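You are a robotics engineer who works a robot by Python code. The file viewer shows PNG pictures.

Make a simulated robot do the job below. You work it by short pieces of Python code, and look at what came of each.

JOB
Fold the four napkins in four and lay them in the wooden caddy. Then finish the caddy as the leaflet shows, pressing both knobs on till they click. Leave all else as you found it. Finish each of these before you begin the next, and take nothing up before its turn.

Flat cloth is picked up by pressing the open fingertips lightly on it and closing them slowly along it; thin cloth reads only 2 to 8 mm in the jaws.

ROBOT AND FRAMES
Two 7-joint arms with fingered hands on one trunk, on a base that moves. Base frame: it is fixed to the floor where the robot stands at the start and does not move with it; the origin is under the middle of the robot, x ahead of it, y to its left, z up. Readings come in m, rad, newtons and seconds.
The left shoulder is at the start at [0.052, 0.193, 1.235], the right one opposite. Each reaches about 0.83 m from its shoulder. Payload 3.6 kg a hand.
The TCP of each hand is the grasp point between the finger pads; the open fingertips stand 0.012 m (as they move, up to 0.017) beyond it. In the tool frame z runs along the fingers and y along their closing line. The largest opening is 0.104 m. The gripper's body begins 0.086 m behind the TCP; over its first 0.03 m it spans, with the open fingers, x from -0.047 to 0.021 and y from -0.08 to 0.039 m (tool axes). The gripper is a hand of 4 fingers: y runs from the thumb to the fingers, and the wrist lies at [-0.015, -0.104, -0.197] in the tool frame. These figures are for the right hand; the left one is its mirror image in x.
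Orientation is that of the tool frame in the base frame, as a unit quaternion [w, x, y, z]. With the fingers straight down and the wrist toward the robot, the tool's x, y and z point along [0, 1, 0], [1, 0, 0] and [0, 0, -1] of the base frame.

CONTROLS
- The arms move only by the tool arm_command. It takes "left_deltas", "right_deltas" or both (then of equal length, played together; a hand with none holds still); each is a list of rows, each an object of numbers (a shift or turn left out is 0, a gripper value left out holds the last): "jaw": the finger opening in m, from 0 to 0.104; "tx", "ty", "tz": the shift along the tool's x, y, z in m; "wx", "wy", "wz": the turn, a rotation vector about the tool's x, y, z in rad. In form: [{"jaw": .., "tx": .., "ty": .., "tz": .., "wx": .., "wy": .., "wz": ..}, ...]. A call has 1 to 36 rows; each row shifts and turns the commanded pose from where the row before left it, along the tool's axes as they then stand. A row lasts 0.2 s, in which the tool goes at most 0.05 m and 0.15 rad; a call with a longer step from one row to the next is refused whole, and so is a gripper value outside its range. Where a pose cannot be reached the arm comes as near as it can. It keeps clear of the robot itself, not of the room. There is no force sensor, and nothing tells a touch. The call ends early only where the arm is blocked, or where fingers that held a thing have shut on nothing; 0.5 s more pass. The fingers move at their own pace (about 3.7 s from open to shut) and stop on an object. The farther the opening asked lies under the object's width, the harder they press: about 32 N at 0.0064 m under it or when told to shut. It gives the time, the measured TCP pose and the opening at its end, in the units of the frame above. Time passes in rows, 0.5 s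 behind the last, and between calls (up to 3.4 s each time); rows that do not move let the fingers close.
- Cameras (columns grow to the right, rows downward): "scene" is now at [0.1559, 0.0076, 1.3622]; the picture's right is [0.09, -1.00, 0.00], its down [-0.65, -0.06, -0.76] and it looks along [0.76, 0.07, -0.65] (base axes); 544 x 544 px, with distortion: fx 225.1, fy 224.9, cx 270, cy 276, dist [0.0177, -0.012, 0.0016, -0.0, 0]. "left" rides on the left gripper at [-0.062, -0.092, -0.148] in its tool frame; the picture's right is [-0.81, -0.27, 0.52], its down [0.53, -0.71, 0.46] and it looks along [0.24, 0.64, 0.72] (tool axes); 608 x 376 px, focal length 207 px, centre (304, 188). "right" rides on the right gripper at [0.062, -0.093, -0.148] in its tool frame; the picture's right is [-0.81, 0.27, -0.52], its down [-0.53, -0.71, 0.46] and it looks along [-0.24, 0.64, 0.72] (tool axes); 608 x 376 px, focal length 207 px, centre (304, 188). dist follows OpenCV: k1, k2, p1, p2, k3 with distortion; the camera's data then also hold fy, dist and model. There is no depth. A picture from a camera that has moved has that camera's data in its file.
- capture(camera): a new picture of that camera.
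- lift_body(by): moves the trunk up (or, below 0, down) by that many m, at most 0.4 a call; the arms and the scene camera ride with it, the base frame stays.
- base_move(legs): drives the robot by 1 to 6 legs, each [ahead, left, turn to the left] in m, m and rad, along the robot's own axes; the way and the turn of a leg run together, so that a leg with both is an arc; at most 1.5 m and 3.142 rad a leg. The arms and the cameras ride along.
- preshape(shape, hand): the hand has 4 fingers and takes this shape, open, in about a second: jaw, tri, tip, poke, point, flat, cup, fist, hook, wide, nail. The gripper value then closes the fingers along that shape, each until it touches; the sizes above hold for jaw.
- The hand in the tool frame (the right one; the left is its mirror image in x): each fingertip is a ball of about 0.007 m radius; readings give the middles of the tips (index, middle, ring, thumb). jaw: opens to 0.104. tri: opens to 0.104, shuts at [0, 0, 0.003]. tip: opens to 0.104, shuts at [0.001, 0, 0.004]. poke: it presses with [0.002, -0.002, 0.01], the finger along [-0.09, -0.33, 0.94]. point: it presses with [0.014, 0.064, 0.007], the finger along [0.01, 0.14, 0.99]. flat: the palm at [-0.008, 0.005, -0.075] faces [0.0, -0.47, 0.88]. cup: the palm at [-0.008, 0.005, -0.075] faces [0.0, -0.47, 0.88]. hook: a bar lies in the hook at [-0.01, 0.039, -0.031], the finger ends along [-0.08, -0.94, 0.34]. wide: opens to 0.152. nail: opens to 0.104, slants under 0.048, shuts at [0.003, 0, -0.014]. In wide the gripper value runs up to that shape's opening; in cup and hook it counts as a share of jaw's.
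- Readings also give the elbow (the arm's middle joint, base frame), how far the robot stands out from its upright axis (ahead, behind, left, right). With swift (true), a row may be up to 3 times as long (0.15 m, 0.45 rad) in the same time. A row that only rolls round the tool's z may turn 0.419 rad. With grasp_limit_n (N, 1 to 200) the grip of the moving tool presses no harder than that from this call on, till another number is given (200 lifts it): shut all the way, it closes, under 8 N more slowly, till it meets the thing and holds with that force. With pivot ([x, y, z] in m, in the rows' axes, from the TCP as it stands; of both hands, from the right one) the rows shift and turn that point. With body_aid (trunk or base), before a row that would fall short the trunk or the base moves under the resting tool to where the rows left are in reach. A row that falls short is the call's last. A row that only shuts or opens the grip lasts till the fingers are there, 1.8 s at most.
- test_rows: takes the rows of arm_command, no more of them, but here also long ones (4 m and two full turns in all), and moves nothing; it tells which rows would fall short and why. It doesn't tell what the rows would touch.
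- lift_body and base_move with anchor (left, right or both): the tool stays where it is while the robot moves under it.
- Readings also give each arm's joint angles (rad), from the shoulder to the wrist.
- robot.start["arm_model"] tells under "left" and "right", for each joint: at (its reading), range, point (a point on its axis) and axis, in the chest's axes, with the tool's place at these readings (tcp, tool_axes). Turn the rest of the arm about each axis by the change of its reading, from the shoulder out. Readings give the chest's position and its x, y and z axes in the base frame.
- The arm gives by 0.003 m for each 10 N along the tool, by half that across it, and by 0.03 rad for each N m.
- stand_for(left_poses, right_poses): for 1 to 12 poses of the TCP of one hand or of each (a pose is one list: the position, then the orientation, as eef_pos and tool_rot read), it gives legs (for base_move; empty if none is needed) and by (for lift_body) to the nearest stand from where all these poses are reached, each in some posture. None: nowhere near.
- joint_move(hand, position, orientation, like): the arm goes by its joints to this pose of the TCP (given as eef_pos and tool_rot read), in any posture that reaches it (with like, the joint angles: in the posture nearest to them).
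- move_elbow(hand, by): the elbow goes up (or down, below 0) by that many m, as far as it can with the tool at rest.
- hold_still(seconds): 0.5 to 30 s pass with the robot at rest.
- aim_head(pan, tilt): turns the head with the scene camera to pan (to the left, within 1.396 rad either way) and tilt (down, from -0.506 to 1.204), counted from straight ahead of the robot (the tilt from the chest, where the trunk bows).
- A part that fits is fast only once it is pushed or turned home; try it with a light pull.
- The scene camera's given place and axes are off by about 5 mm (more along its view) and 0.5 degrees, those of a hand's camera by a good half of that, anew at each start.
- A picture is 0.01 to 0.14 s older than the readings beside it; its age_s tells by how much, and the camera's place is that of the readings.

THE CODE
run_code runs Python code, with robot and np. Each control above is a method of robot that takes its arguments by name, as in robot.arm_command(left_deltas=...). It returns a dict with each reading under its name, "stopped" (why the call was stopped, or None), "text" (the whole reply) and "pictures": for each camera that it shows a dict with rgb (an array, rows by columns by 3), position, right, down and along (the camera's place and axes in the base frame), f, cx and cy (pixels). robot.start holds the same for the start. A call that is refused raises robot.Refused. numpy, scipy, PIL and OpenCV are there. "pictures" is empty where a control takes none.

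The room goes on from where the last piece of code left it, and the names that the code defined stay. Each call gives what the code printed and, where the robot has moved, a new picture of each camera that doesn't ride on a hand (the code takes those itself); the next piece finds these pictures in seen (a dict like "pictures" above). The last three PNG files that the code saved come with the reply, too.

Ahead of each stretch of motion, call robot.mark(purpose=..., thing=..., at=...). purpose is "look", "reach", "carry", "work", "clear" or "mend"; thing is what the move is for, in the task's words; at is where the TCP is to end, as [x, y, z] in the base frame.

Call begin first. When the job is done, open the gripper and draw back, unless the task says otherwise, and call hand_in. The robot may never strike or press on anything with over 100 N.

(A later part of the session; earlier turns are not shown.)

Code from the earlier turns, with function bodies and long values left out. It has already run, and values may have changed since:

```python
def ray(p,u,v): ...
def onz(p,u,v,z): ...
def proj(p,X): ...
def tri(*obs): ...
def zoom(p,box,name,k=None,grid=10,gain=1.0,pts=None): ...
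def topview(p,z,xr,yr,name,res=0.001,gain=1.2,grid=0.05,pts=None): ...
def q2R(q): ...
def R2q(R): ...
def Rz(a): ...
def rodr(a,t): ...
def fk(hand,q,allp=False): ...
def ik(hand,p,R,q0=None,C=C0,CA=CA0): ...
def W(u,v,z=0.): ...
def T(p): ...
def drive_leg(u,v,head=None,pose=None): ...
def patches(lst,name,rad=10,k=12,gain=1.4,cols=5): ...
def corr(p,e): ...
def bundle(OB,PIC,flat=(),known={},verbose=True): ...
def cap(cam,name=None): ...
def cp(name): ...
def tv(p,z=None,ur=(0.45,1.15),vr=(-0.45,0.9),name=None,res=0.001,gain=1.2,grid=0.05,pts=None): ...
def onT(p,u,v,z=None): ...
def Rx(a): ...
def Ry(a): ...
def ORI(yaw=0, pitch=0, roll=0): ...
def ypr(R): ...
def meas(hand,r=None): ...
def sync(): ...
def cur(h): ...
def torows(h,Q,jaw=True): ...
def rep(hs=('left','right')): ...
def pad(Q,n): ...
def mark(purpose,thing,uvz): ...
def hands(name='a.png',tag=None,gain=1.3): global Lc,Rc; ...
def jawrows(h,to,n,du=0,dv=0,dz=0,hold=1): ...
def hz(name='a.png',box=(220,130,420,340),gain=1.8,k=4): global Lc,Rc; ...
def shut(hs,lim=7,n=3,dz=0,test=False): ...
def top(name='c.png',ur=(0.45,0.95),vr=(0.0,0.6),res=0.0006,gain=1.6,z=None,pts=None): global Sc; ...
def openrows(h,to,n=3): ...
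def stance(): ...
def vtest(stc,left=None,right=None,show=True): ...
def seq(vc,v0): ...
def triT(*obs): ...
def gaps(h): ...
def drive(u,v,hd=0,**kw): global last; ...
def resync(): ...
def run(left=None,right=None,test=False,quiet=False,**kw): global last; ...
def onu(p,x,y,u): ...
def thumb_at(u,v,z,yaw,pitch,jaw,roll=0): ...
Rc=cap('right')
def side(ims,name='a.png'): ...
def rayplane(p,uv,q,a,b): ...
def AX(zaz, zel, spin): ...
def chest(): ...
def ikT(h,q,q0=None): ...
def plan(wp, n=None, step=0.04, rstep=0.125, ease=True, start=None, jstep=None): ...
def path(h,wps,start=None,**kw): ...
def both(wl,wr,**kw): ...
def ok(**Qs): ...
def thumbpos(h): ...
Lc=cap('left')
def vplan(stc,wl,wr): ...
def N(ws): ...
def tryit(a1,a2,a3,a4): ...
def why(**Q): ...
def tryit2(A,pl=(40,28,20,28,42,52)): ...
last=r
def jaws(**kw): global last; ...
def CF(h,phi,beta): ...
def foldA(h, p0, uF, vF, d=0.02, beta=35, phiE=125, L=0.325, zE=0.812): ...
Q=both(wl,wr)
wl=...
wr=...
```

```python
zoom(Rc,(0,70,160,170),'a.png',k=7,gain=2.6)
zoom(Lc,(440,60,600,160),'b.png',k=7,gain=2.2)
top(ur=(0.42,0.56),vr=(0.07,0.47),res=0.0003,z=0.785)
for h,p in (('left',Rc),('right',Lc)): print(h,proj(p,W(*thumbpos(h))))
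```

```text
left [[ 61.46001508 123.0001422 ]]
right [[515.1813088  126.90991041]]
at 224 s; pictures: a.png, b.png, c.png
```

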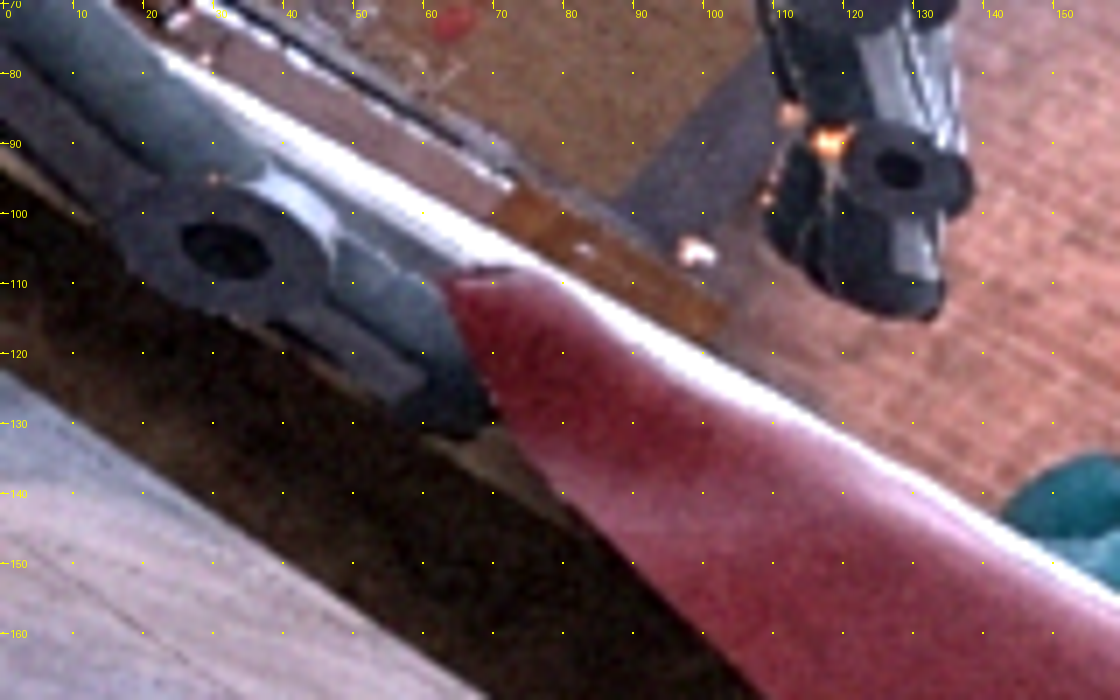

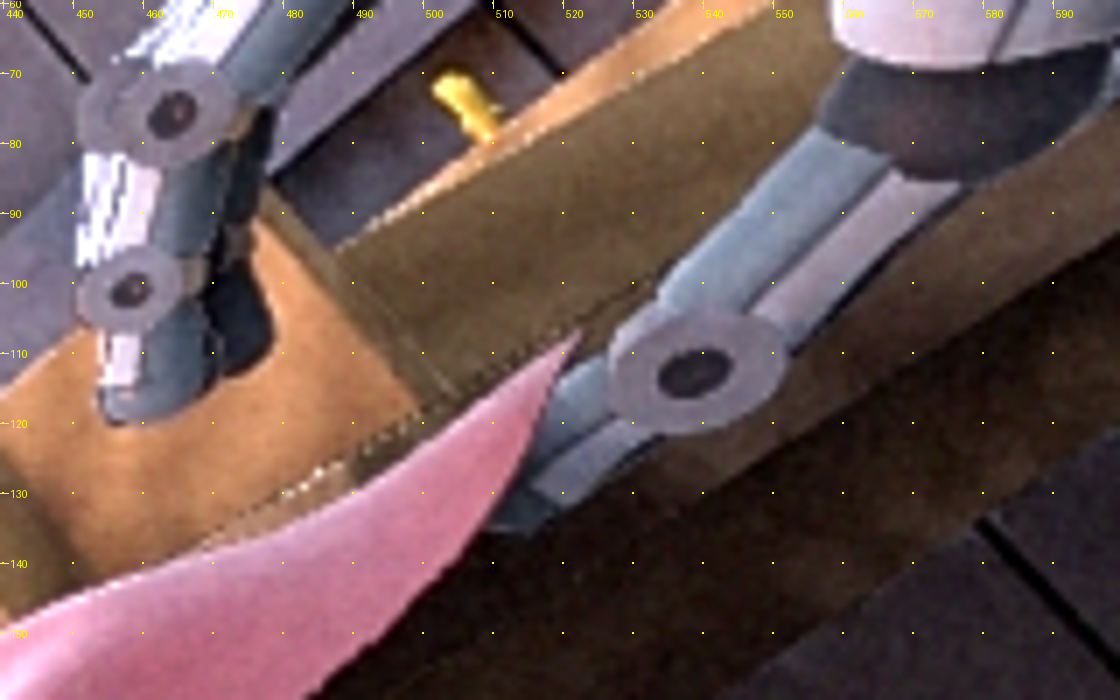

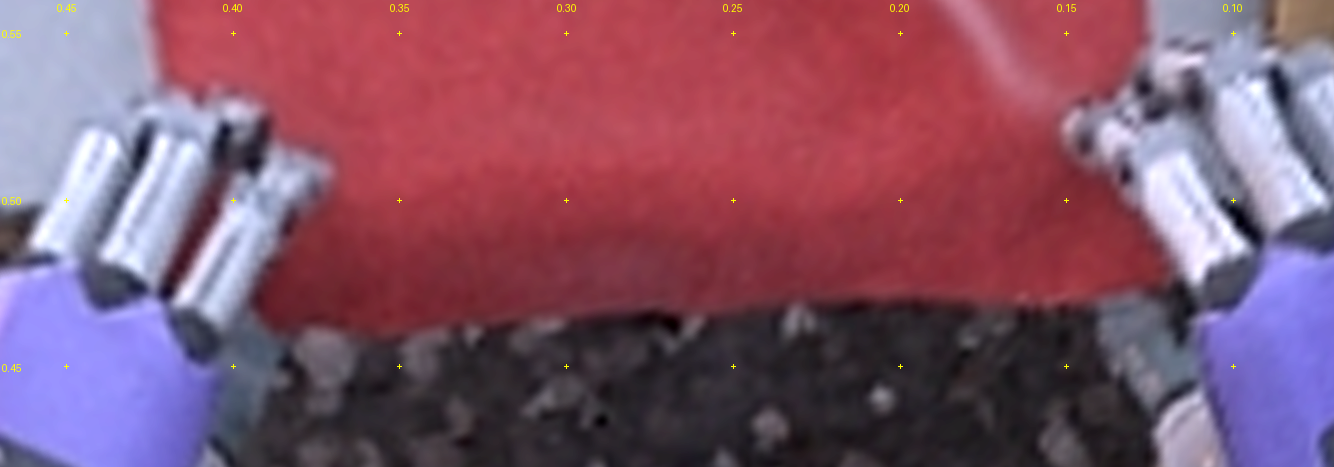

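```python
wl=[thumb_at(0.476,0.393,0.771,-25,60,0.028)]
wr=[thumb_at(0.487,0.136,0.777,25,60,0.026)]
r=run(**both(wl,wr,n=2))
r=shut(['left','right'],7,3)
print(gaps('left'),gaps('right'))
top(ur=(0.42,0.82),vr=(0.05,0.5),res=0.0004,z=0.785); hands(gain=1.7)
```

```text
t 224.7
left at [0.4834 0.3891 0.791 ] [-24.6  59.9  -0.2] w 0.0328 | err mm [ 0.1 -0.5  0.1] tips [[0.0215, 0.0046], [0.0235, 0.0046], [0.0202, -0.0002], [-0.0216, 0.0033]]
right at [0.4937 0.1393 0.7961] [25.2 60.  -0.4] w 0.0277 | err mm [-0.1  0.1  0. ] tips [[0.0201, 0.0037], [0.0213, 0.0036], [0.0195, 0.0006], [-0.0217, 0.0032]]
t 227.4
left at [0.4833 0.3892 0.7909] [-24.6  59.9  -0.2] w 0.0 | err mm [-0.  -0.4 -0. ] tips [[0.0051, 0.0046], [0.0023, 0.0049], [0.0008, 0.0013], [-0.0078, 0.0043]]
right at [0.4937 0.1391 0.7961] [25.5 60.  -0.5] w 0.0 | err mm [-0.1 -0.1  0. ] tips [[0.0067, 0.0054], [0.0034, 0.0049], [-0.0006, 0.0003], [-0.0041, 0.0041]]
[0.0129 0.0101 0.0086] [0.0108 0.0075 0.0035]
at 230 s; pictures: scene, c.png, a.png
```

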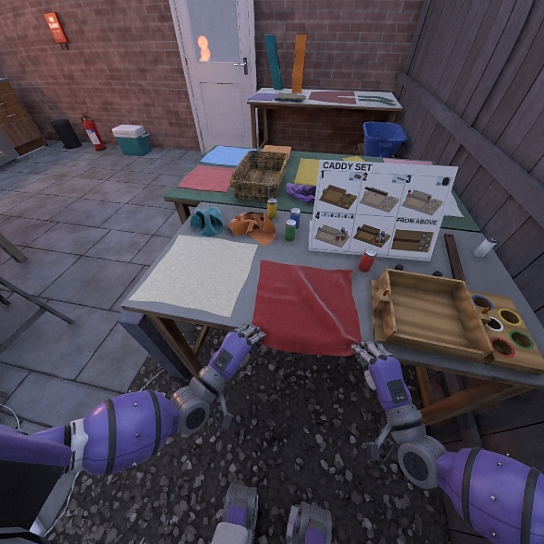

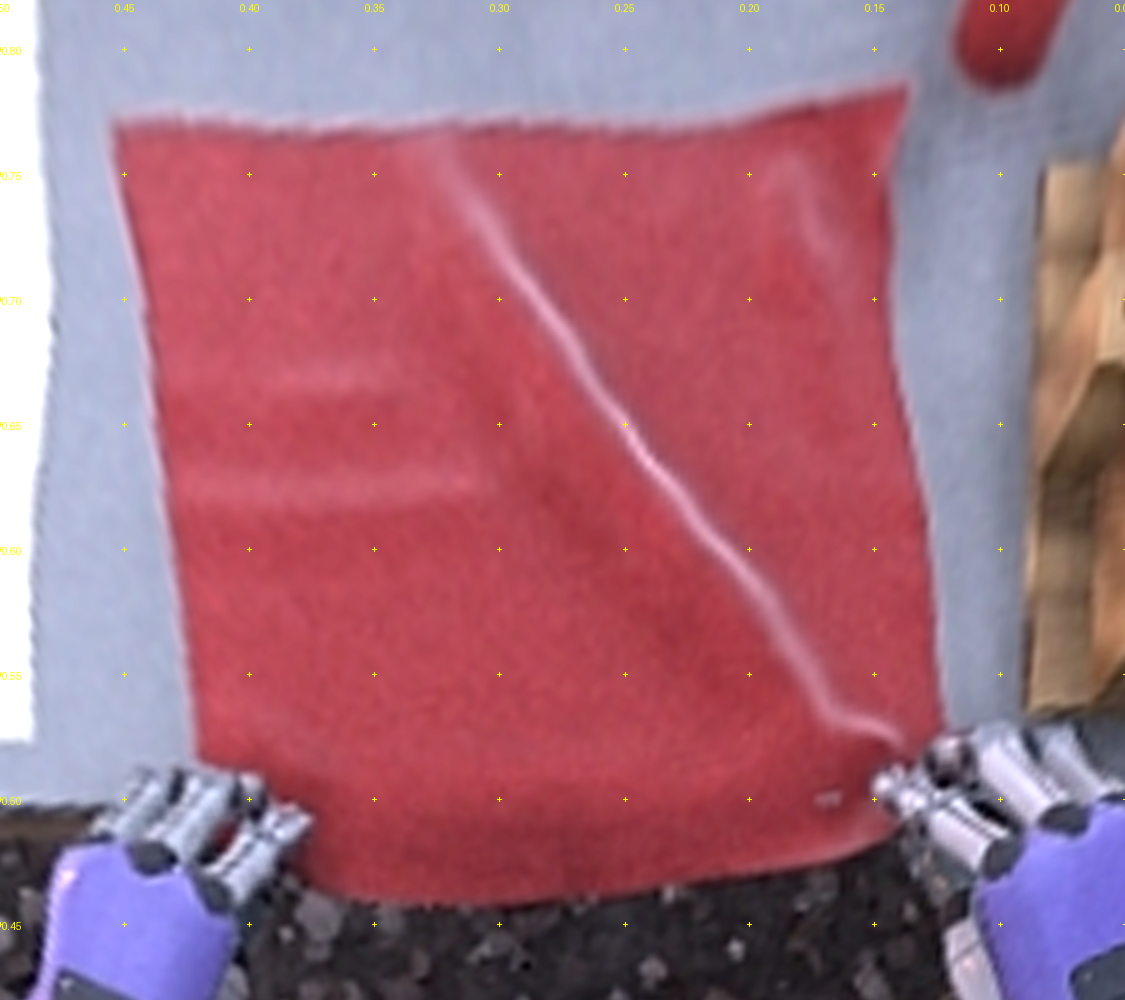

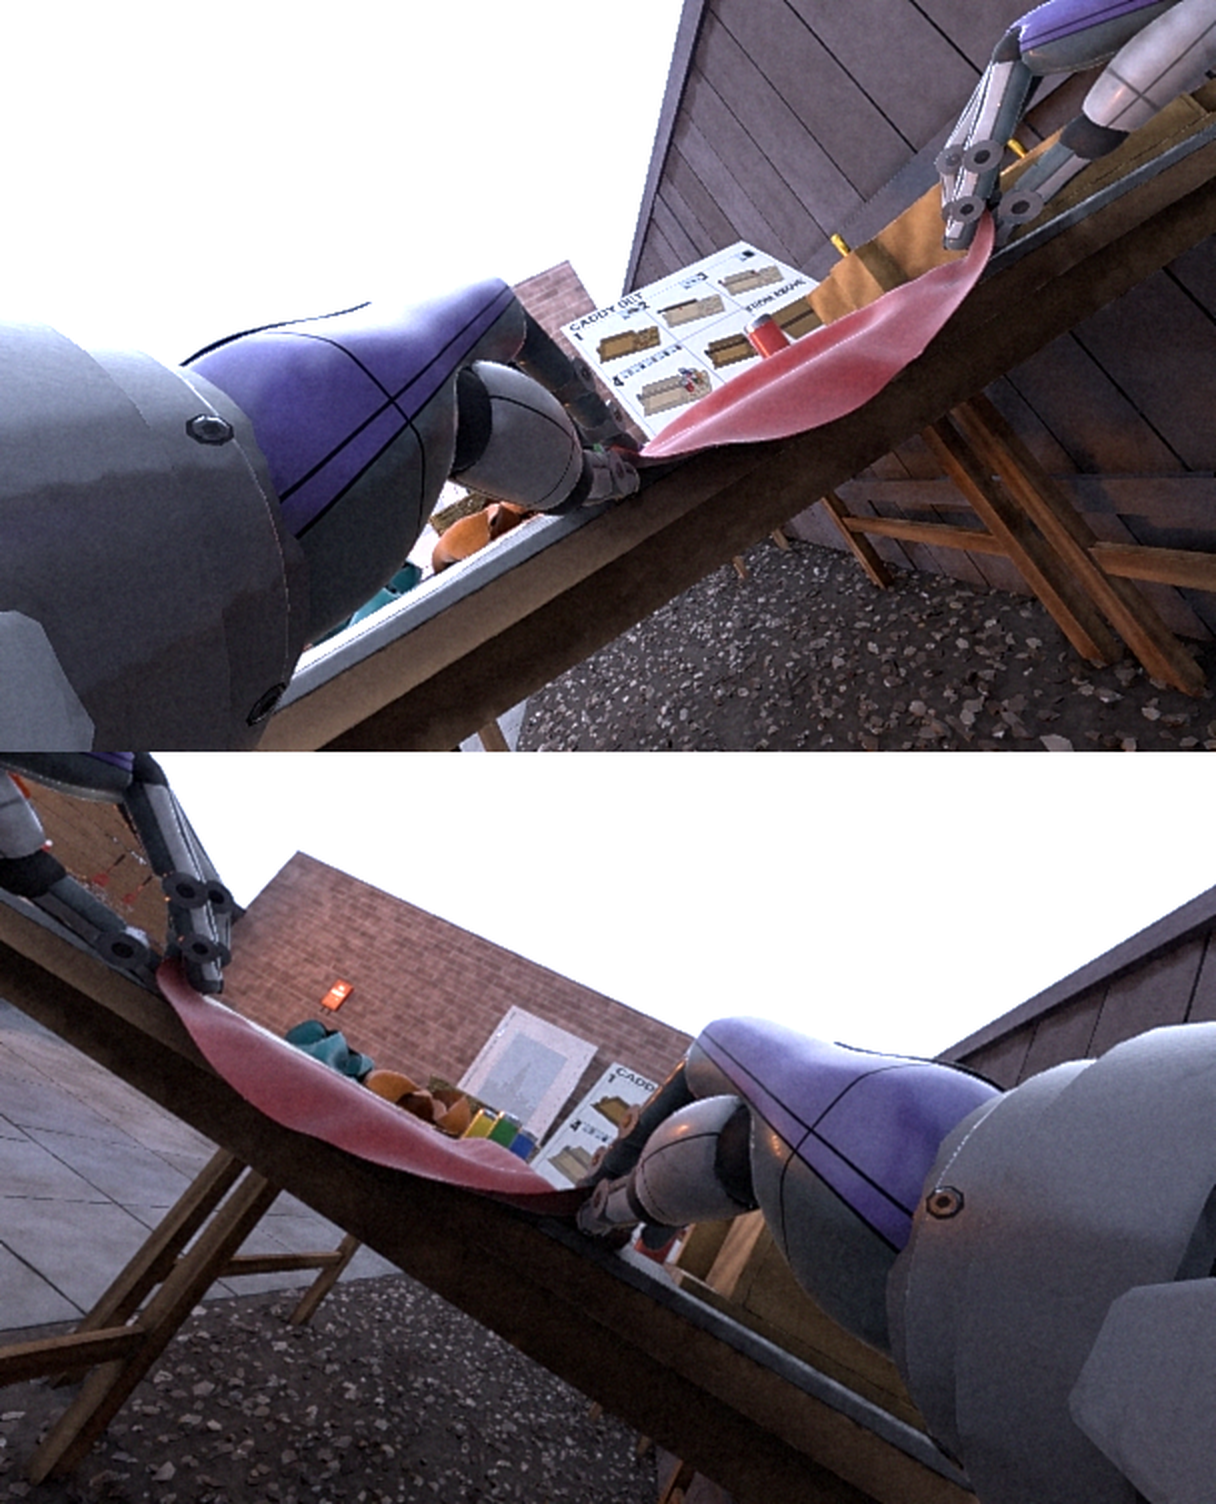

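```python
print(last['right_fingertips'],last['left_fingertips'])
wl=N([[0.45,0.417,0.812,-25,56,0],[0.412,0.448,0.848,-25,48,0]])
wr=N([[0.455,0.155,0.815,25,56,0],[0.412,0.175,0.848,25,48,0]])
Q=both(wl,wr,step=0.02); why(**Q); print(len(Q['left']))
if ok(**Q):
    mark('work','red napkin',(0.412,0.448,0.848))
    r=run(**Q); print(gaps('left'),gaps('right'))
    top(ur=(0.40,0.82),vr=(0.05,0.55),res=0.0005,z=0.785); hands(gain=1.5)
```

```text
[[0.0071, 0.0067, 0.0054], [-0.0117, 0.0034, 0.0049], [-0.0279, -0.0006, 0.0003], [0.001, -0.0041, 0.0041]] [[-0.0066, 0.0051, 0.0046], [0.0115, 0.0023, 0.0049], [0.0278, 0.0008, 0.0013], [-0.0001, -0.0078, 0.0043]]
every row is in reach
7
t 232.1
left at [0.4123 0.4476 0.848 ] [-24.8  48.1  -0.1] w 0.0 | err mm [ 0.3 -0.4  0. ] tips [[0.0047, 0.0052], [0.0023, 0.0049], [0.0008, 0.0013], [-0.0067, 0.0044]]
right at [0.411  0.1762 0.8485] [25.2 48.3 -0.2] w 0.0 | err mm [-1.   1.2  0.5] tips [[0.0064, 0.0062], [0.0034, 0.0049], [-0.0006, 0.0003], [-0.0041, 0.0041]]
[0.0114 0.009  0.0075] [0.0105 0.0075 0.0035]
at 232 s; pictures: scene, c.png, a.png
```

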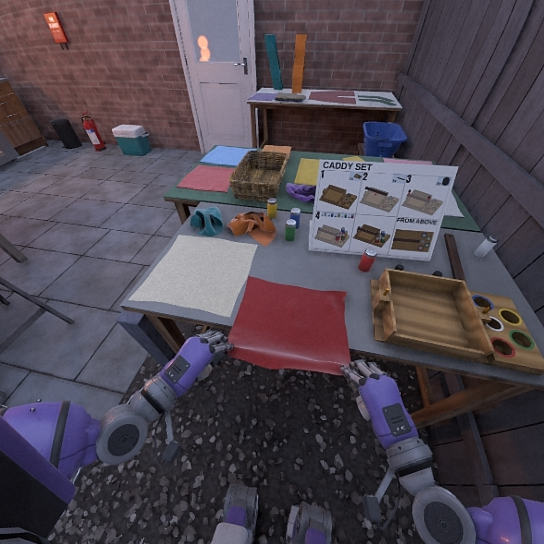

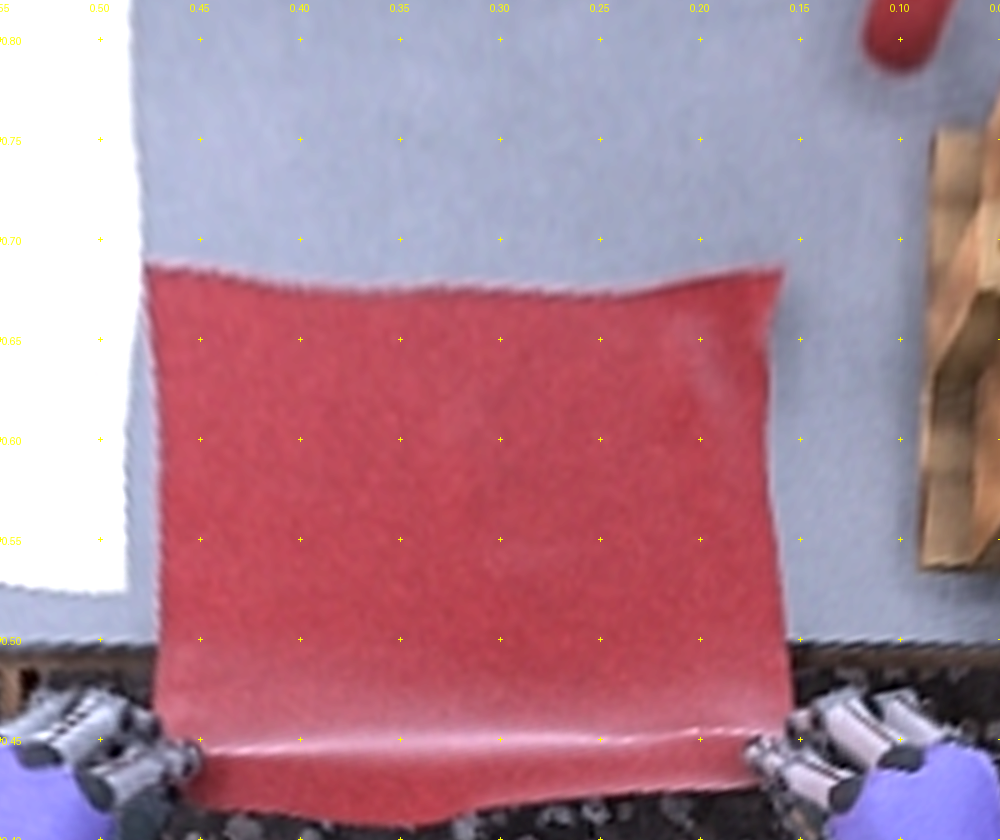

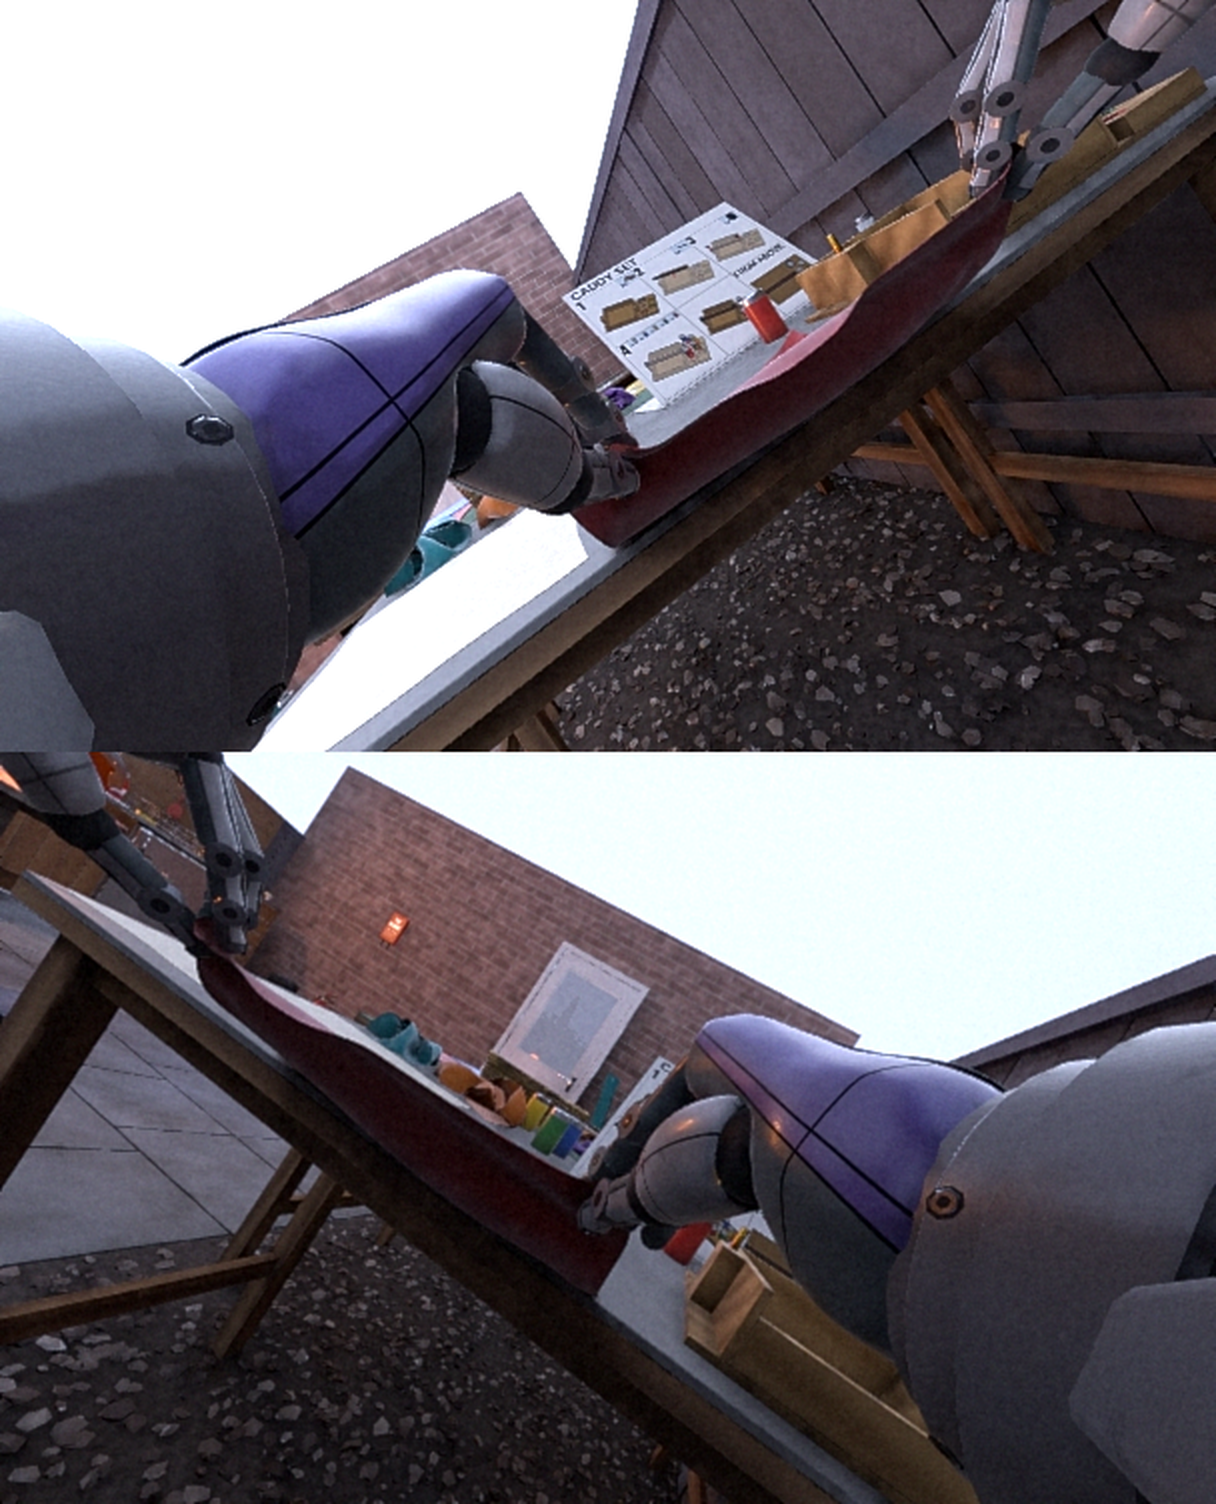

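```python
def AP(h,u,v,z,phi,beta): return [u,v,z,*CF(h,phi,beta),None]
pts=[(0.46,0.892,65,25),(0.513,0.910,88,22),(0.56,0.872,105,20),(0.60,0.835,120,17),(0.636,0.812,130,15)]
vl=[0.45,0.452,0.453,0.454,0.454]; vr=[0.176,0.177,0.178,0.179,0.179]
wl=[AP('left',u,v,z,ph,b) for (u,z,ph,b),v in zip(pts,vl)]
wr=[AP('right',u,v,z,ph,b) for (u,z,ph,b),v in zip(pts,vr)]
Q=both(wl,wr,step=0.02); why(**Q); print(len(Q['left']))
if ok(**Q):
    mark('work','red napkin',(0.636,0.454,0.812))
    r=run(**both(wl[:3],wr[:3],step=0.02)); print(gaps('left'),gaps('right'))
    top(ur=(0.40,0.82),vr=(0.05,0.55),res=0.0005,z=0.785); hands(gain=1.5)
```

```text
every row is in reach
19
t 237.5
left at [0.5599 0.4518 0.8712] [ -0.3 -14.9 -20.1] w 0.0 | err mm [-0.1 -1.2 -0.8] tips [[0.0047, 0.0052], [0.0023, 0.0051], [0.0008, 0.0013], [-0.0073, 0.0035]]
right at [0.5596 0.1785 0.8724] [  0.  -14.8  20.2] w 0.0 | err mm [-0.4  0.5  0.4] tips [[0.0089, 0.0066], [0.0034, 0.0049], [-0.0006, 0.0003], [-0.0028, 0.004]]
[0.012  0.0096 0.0081] [0.0117 0.0062 0.0022]
at 238 s; pictures: scene, c.png, a.png
```

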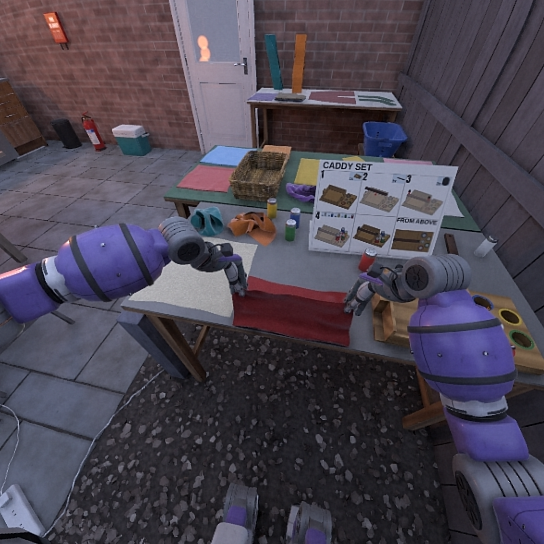

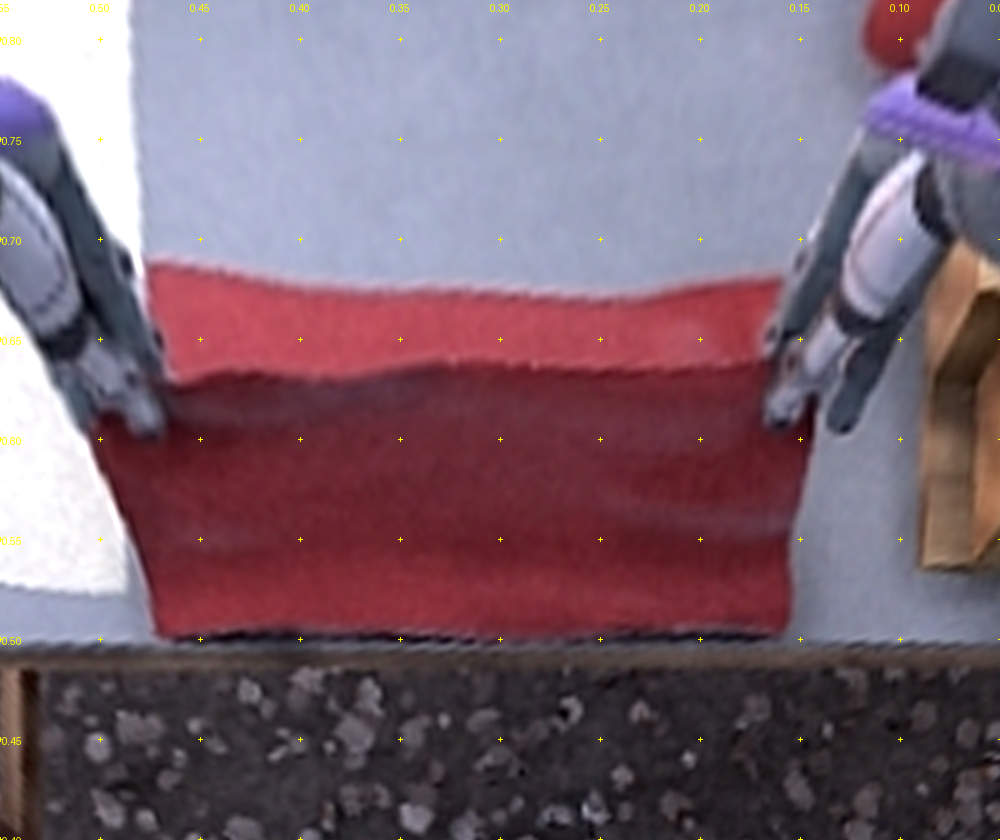

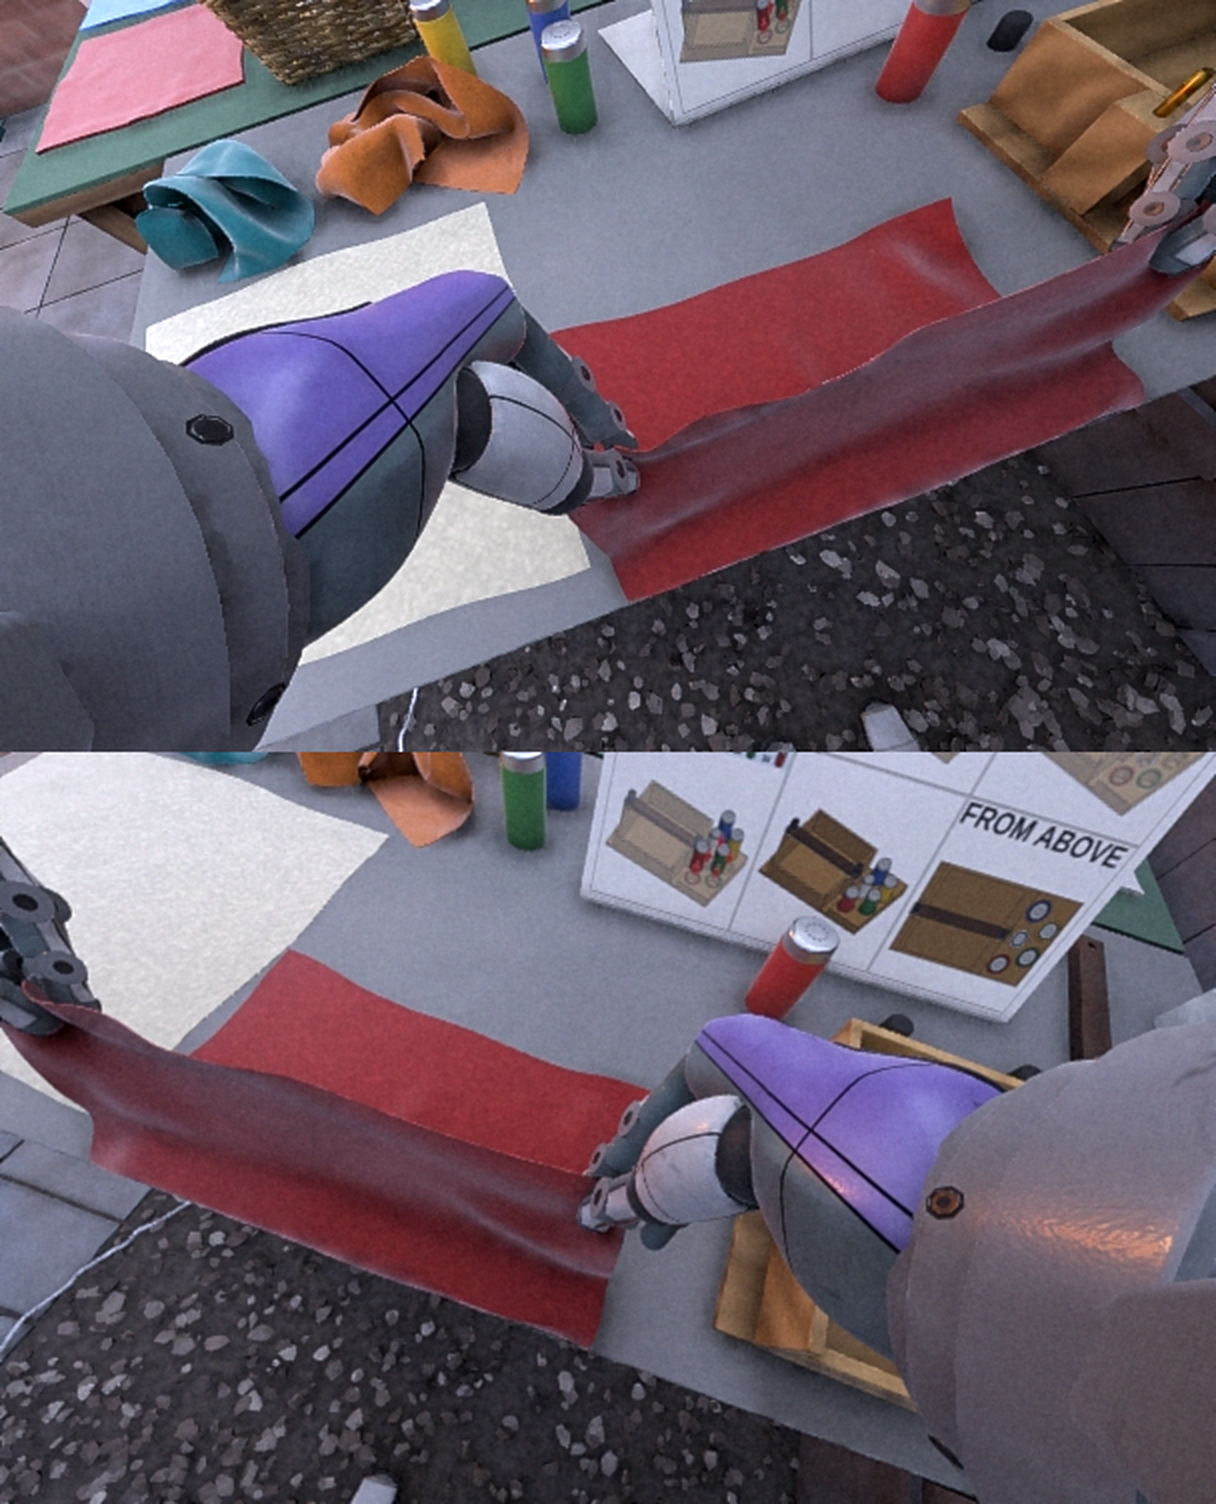

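```python
zoom(Lc,(520,90,608,215),'a.png',k=8,gain=1.8)
zoom(Rc,(0,90,110,230),'b.png',k=7,gain=1.9)
print('foldR',triT((Lc,571,200),(Rc,297,297)))
print('foldL',triT((Lc,314,300),(Rc,46,206)))
print('valleyR',triT((Lc,556,172),(Rc,305,263)))
print('valleyL',triT((Lc,304,278),(Rc,46,182)))
print('far',onT(Lc,475,99,0.785),onT(Rc,145,98,0.785),onT(Lc,380,138,0.785))
```

```text
foldR (array([0.5037, 0.1553, 0.7882]), [0.0005, 0.0005])
foldL (array([0.5019, 0.4726, 0.7814]), [0.0007, 0.0007])
valleyR (array([0.5382, 0.1598, 0.8033]), [0.002, 0.002])
valleyL (array([0.5261, 0.4735, 0.8008]), [0.0011, 0.0011])
far [0.677  0.1459 0.785 ] [0.6907 0.4746 0.785 ] [0.6709 0.3046 0.785 ]
at 238 s; pictures: a.png, b.png
```

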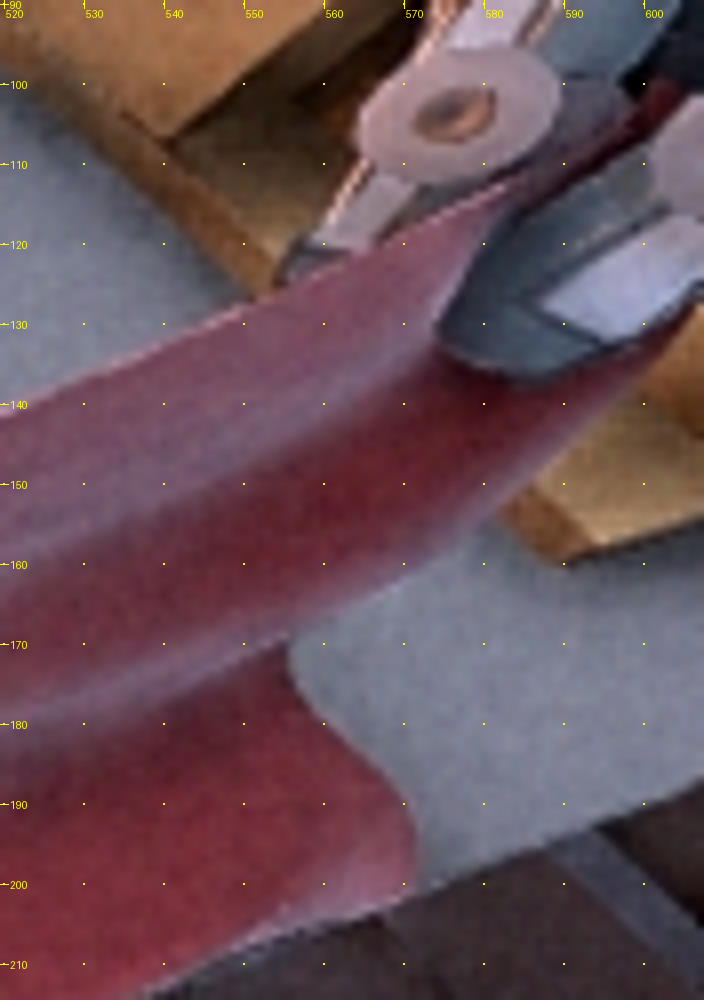

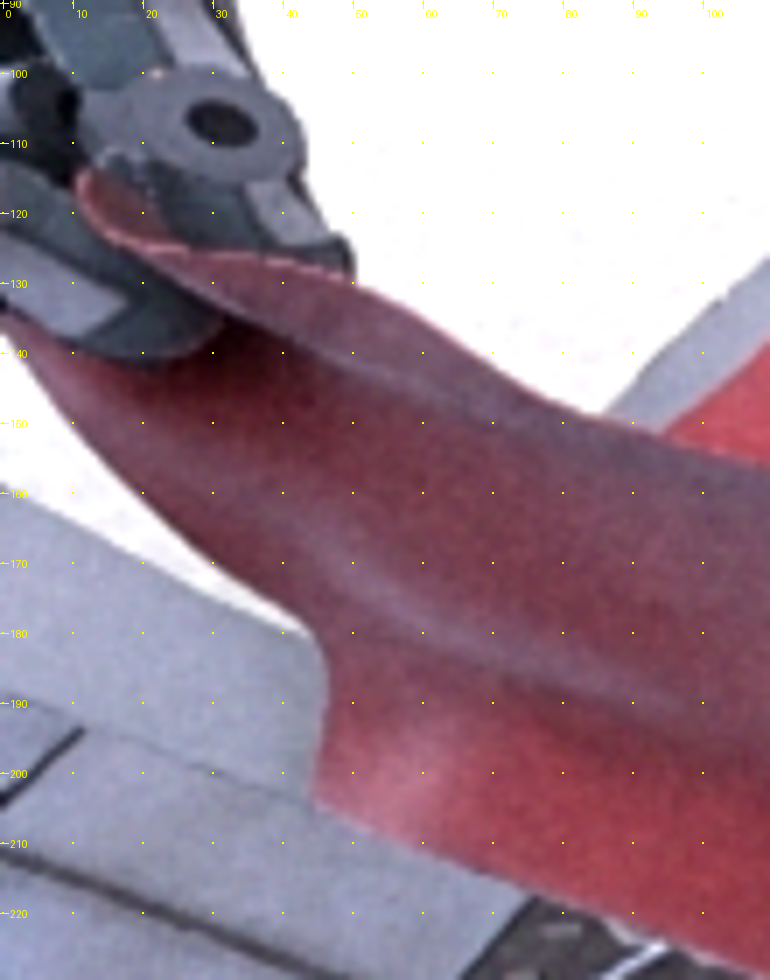

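```python
pts=[(0.592,0.869,110,19),(0.622,0.838,122,17),(0.65,0.812,132,15)]
vl=[0.454,0.455,0.456]; vr=[0.178,0.178,0.178]
wl=[AP('left',u+0.003,v,z,ph,b) for (u,z,ph,b),v in zip(pts,vl)]
wr=[AP('right',u,v,z,ph,b) for (u,z,ph,b),v in zip(pts,vr)]
Q=both(wl,wr,step=0.016); why(**Q); print(len(Q['left']))
if ok(**Q):
    r=run(**Q); print(gaps('left'),gaps('right'))
    top(ur=(0.40,0.82),vr=(0.05,0.55),res=0.0005,z=0.785); hands(gain=1.5)
```

```text
left hand would fall short: row 8, 9 (row 8: the arm is stretched; short by 0.004 m and 0.017 rad; the last pose is in reach with the trunk moved by -0.15 m; with body_aid the robot looks for a place from which the rows are in reach)
right hand would fall short: row 9 (row 9: the arm is stretched; short by 0.006 m and 0.017 rad; the last pose is in reach with the trunk moved by -0.15 m; with body_aid the robot looks for a place from which the rows are in reach)
9
at 238 s; pictures: scene
```

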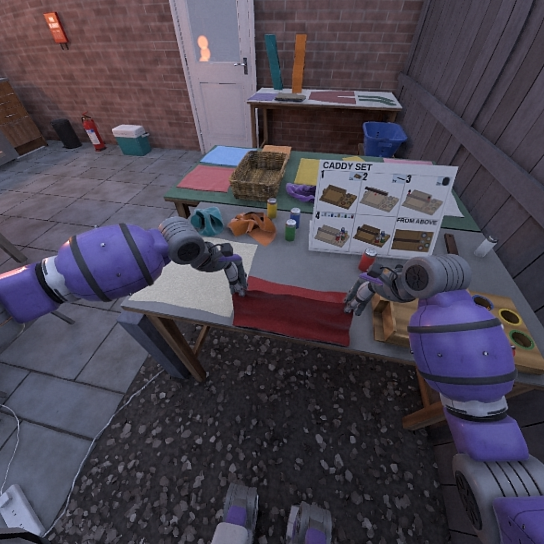

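```python
pts=[(0.592,0.869,110,19),(0.622,0.838,118,17),(0.651,0.812,123,15)]
wl=[AP('left',u+0.002,v,z,ph,b) for (u,z,ph,b),v in zip(pts,vl)]
wr=[AP('right',u,v,z,ph,b) for (u,z,ph,b),v in zip(pts,vr)]
Q=both(wl,wr,step=0.016); why(**Q); print(len(Q['left']))
if ok(**Q):
    r=run(**Q); print(gaps('left'),gaps('right'))
    top(ur=(0.40,0.82),vr=(0.05,0.55),res=0.0005,z=0.785); hands(gain=1.5)
```

```text
every row is in reach
9
t 240.1
left at [0.6529 0.4546 0.8114] [  0.2 -33.2 -15.1] w 0.0 | err mm [-0.1 -1.4 -0.6] tips [[0.0047, 0.0052], [0.0023, 0.0051], [0.0008, 0.0013], [-0.0073, 0.0035]]
right at [0.6509 0.1802 0.8125] [  0.4 -33.   15.3] w 0.0 | err mm [-0.1  2.2  0.5] tips [[0.0089, 0.0066], [0.0034, 0.0049], [-0.0006, 0.0003], [-0.0027, 0.004]]
[0.012  0.0096 0.0081] [0.0116 0.0061 0.0021]
at 240 s; pictures: scene, c.png, a.png
```

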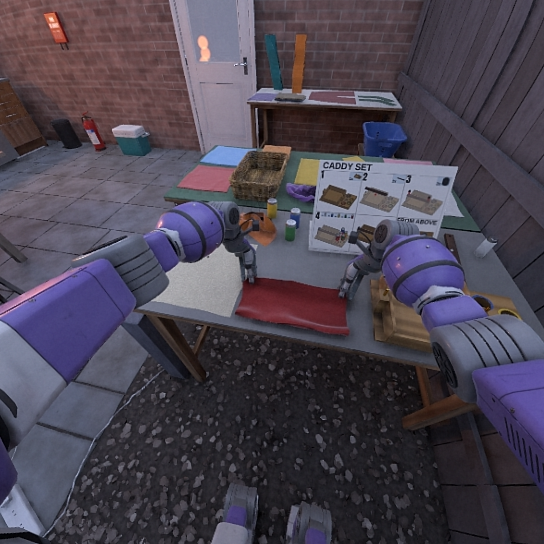

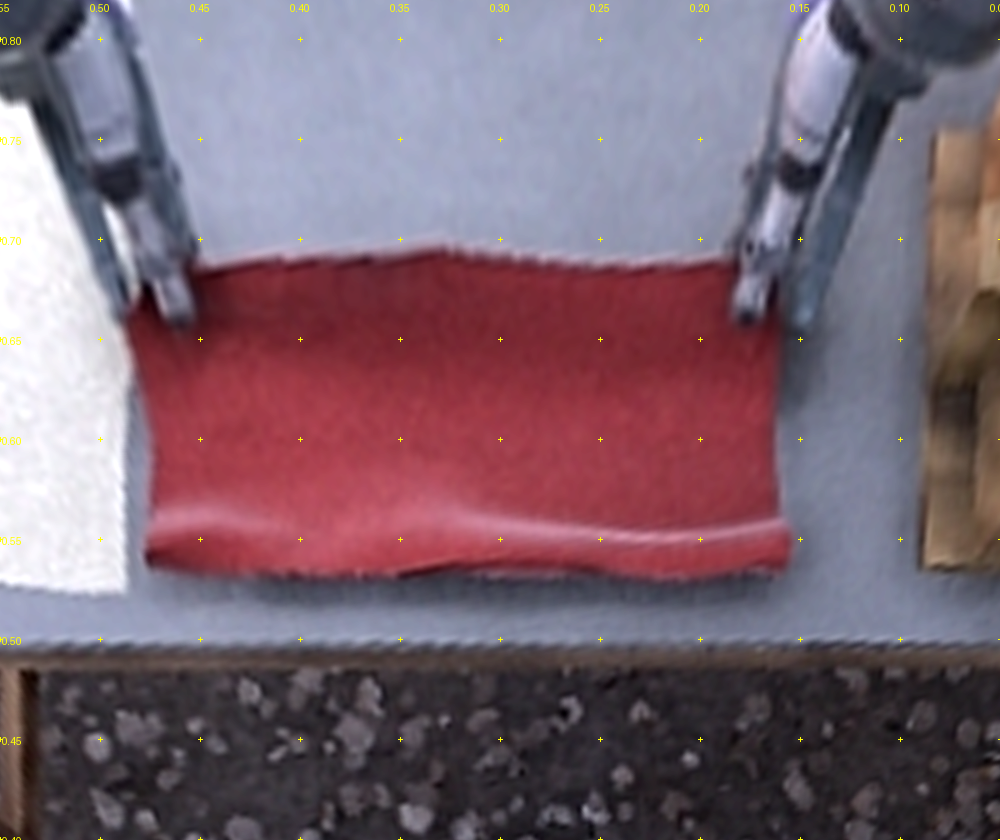

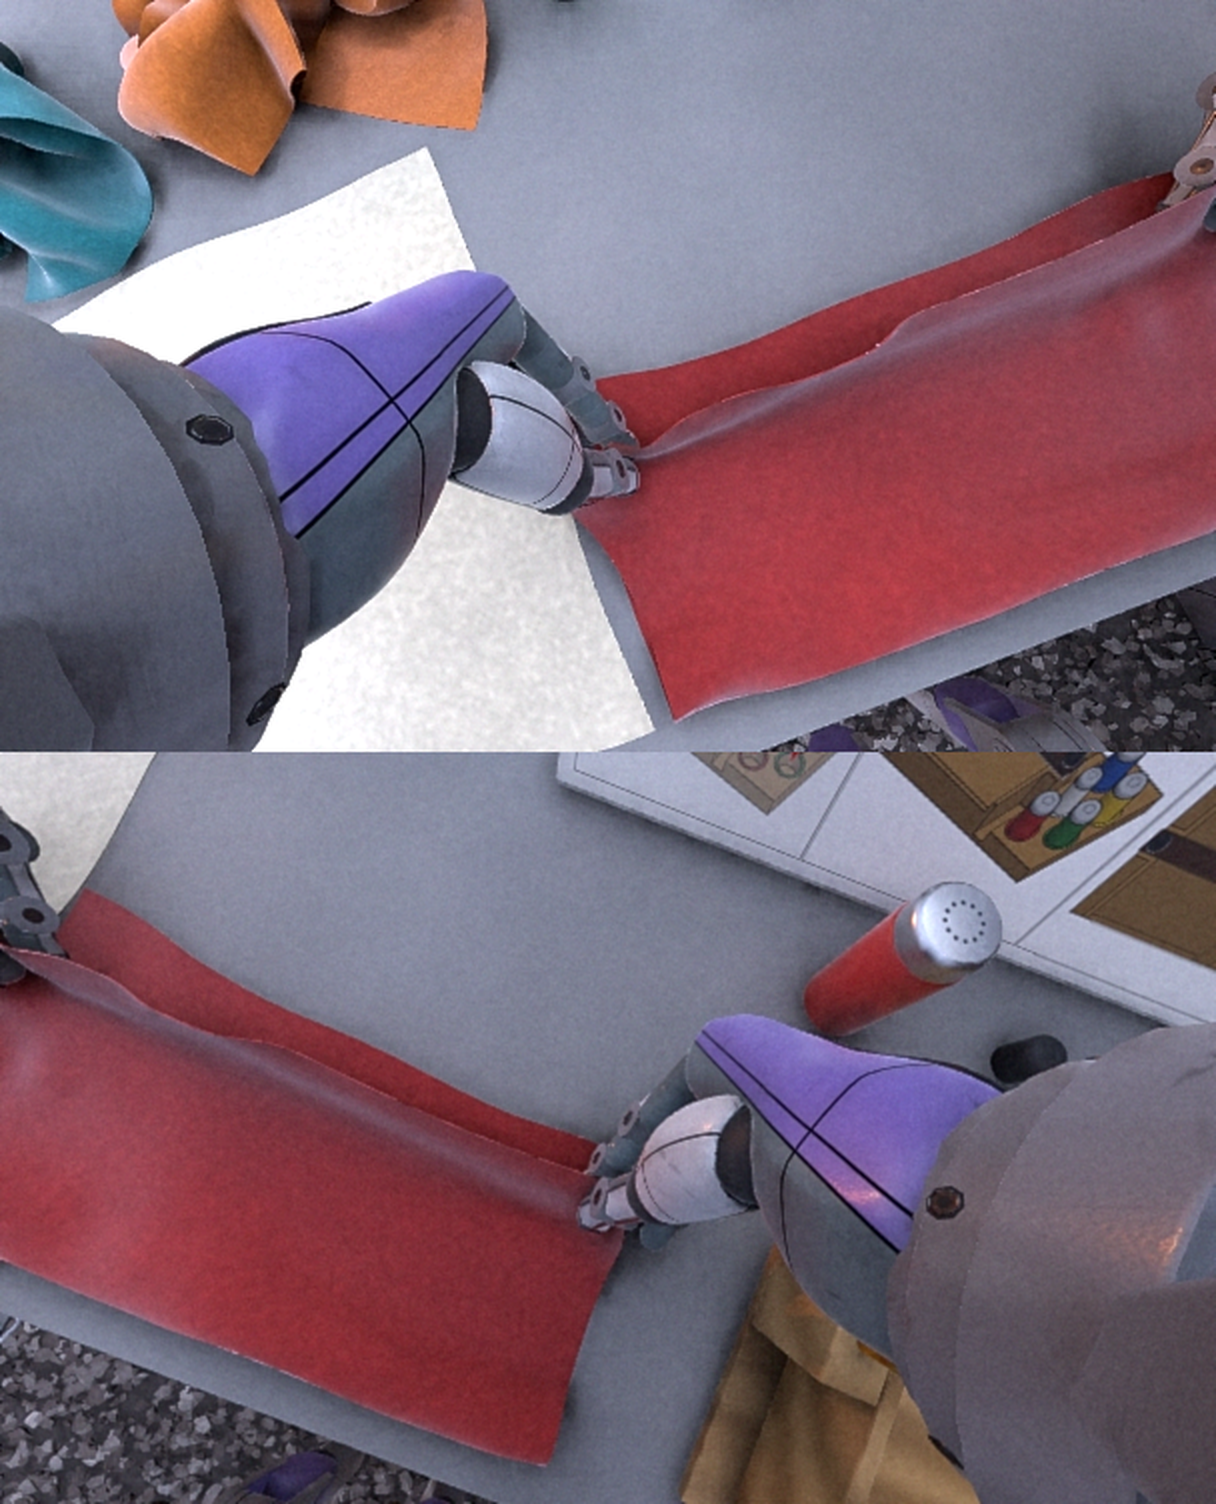

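```python
mark('clear','red napkin',(0.66,0.46,0.87))
oL=openrows('left',0.022,1); oR=openrows('right',0.022,1)
def APj(h,u,v,z,phi,beta,j): return [u,v,z,*CF(h,phi,beta),j]
wl=[APj('left',0.662,0.462,0.818,117,15,0.029),APj('left',0.674,0.472,0.828,110,15,0.035),APj('left',0.68,0.475,0.87,103,15,0.04)]
wr=[APj('right',0.660,0.177,0.818,117,15,0.029),APj('right',0.672,0.174,0.828,110,15,0.035),APj('right',0.678,0.174,0.87,103,15,0.04)]
Q=both(wl,wr)
for h in Q:
    for row in Q[h]: row[6]=max(row[6],0.025)
Q={'left':np.vstack([oL,Q['left']]),'right':np.vstack([oR,Q['right']])}
why(**Q)
if ok(**Q):
    r=run(**Q)
    top(ur=(0.40,0.82),vr=(0.05,0.55),res=0.0005,z=0.785); hands(gain=1.5)
```

```text
every row is in reach
t 242.4
left at [0.6806 0.4747 0.8698] [  0.2 -12.9 -14.9] w 0.0396 | err mm [ 0.6 -0.3 -0.2] tips [[0.0269, 0.0041], [0.0268, 0.0045], [0.0285, -0.0003], [-0.0275, 0.0025]]
right at [0.6774 0.1744 0.8702] [  0.1 -13.   15.1] w 0.0382 | err mm [-0.6  0.4  0.2] tips [[0.0272, 0.0048], [0.0267, 0.0043], [0.0286, 0.0006], [-0.0292, 0.003]]
at 242 s; pictures: scene, c.png, a.png
```

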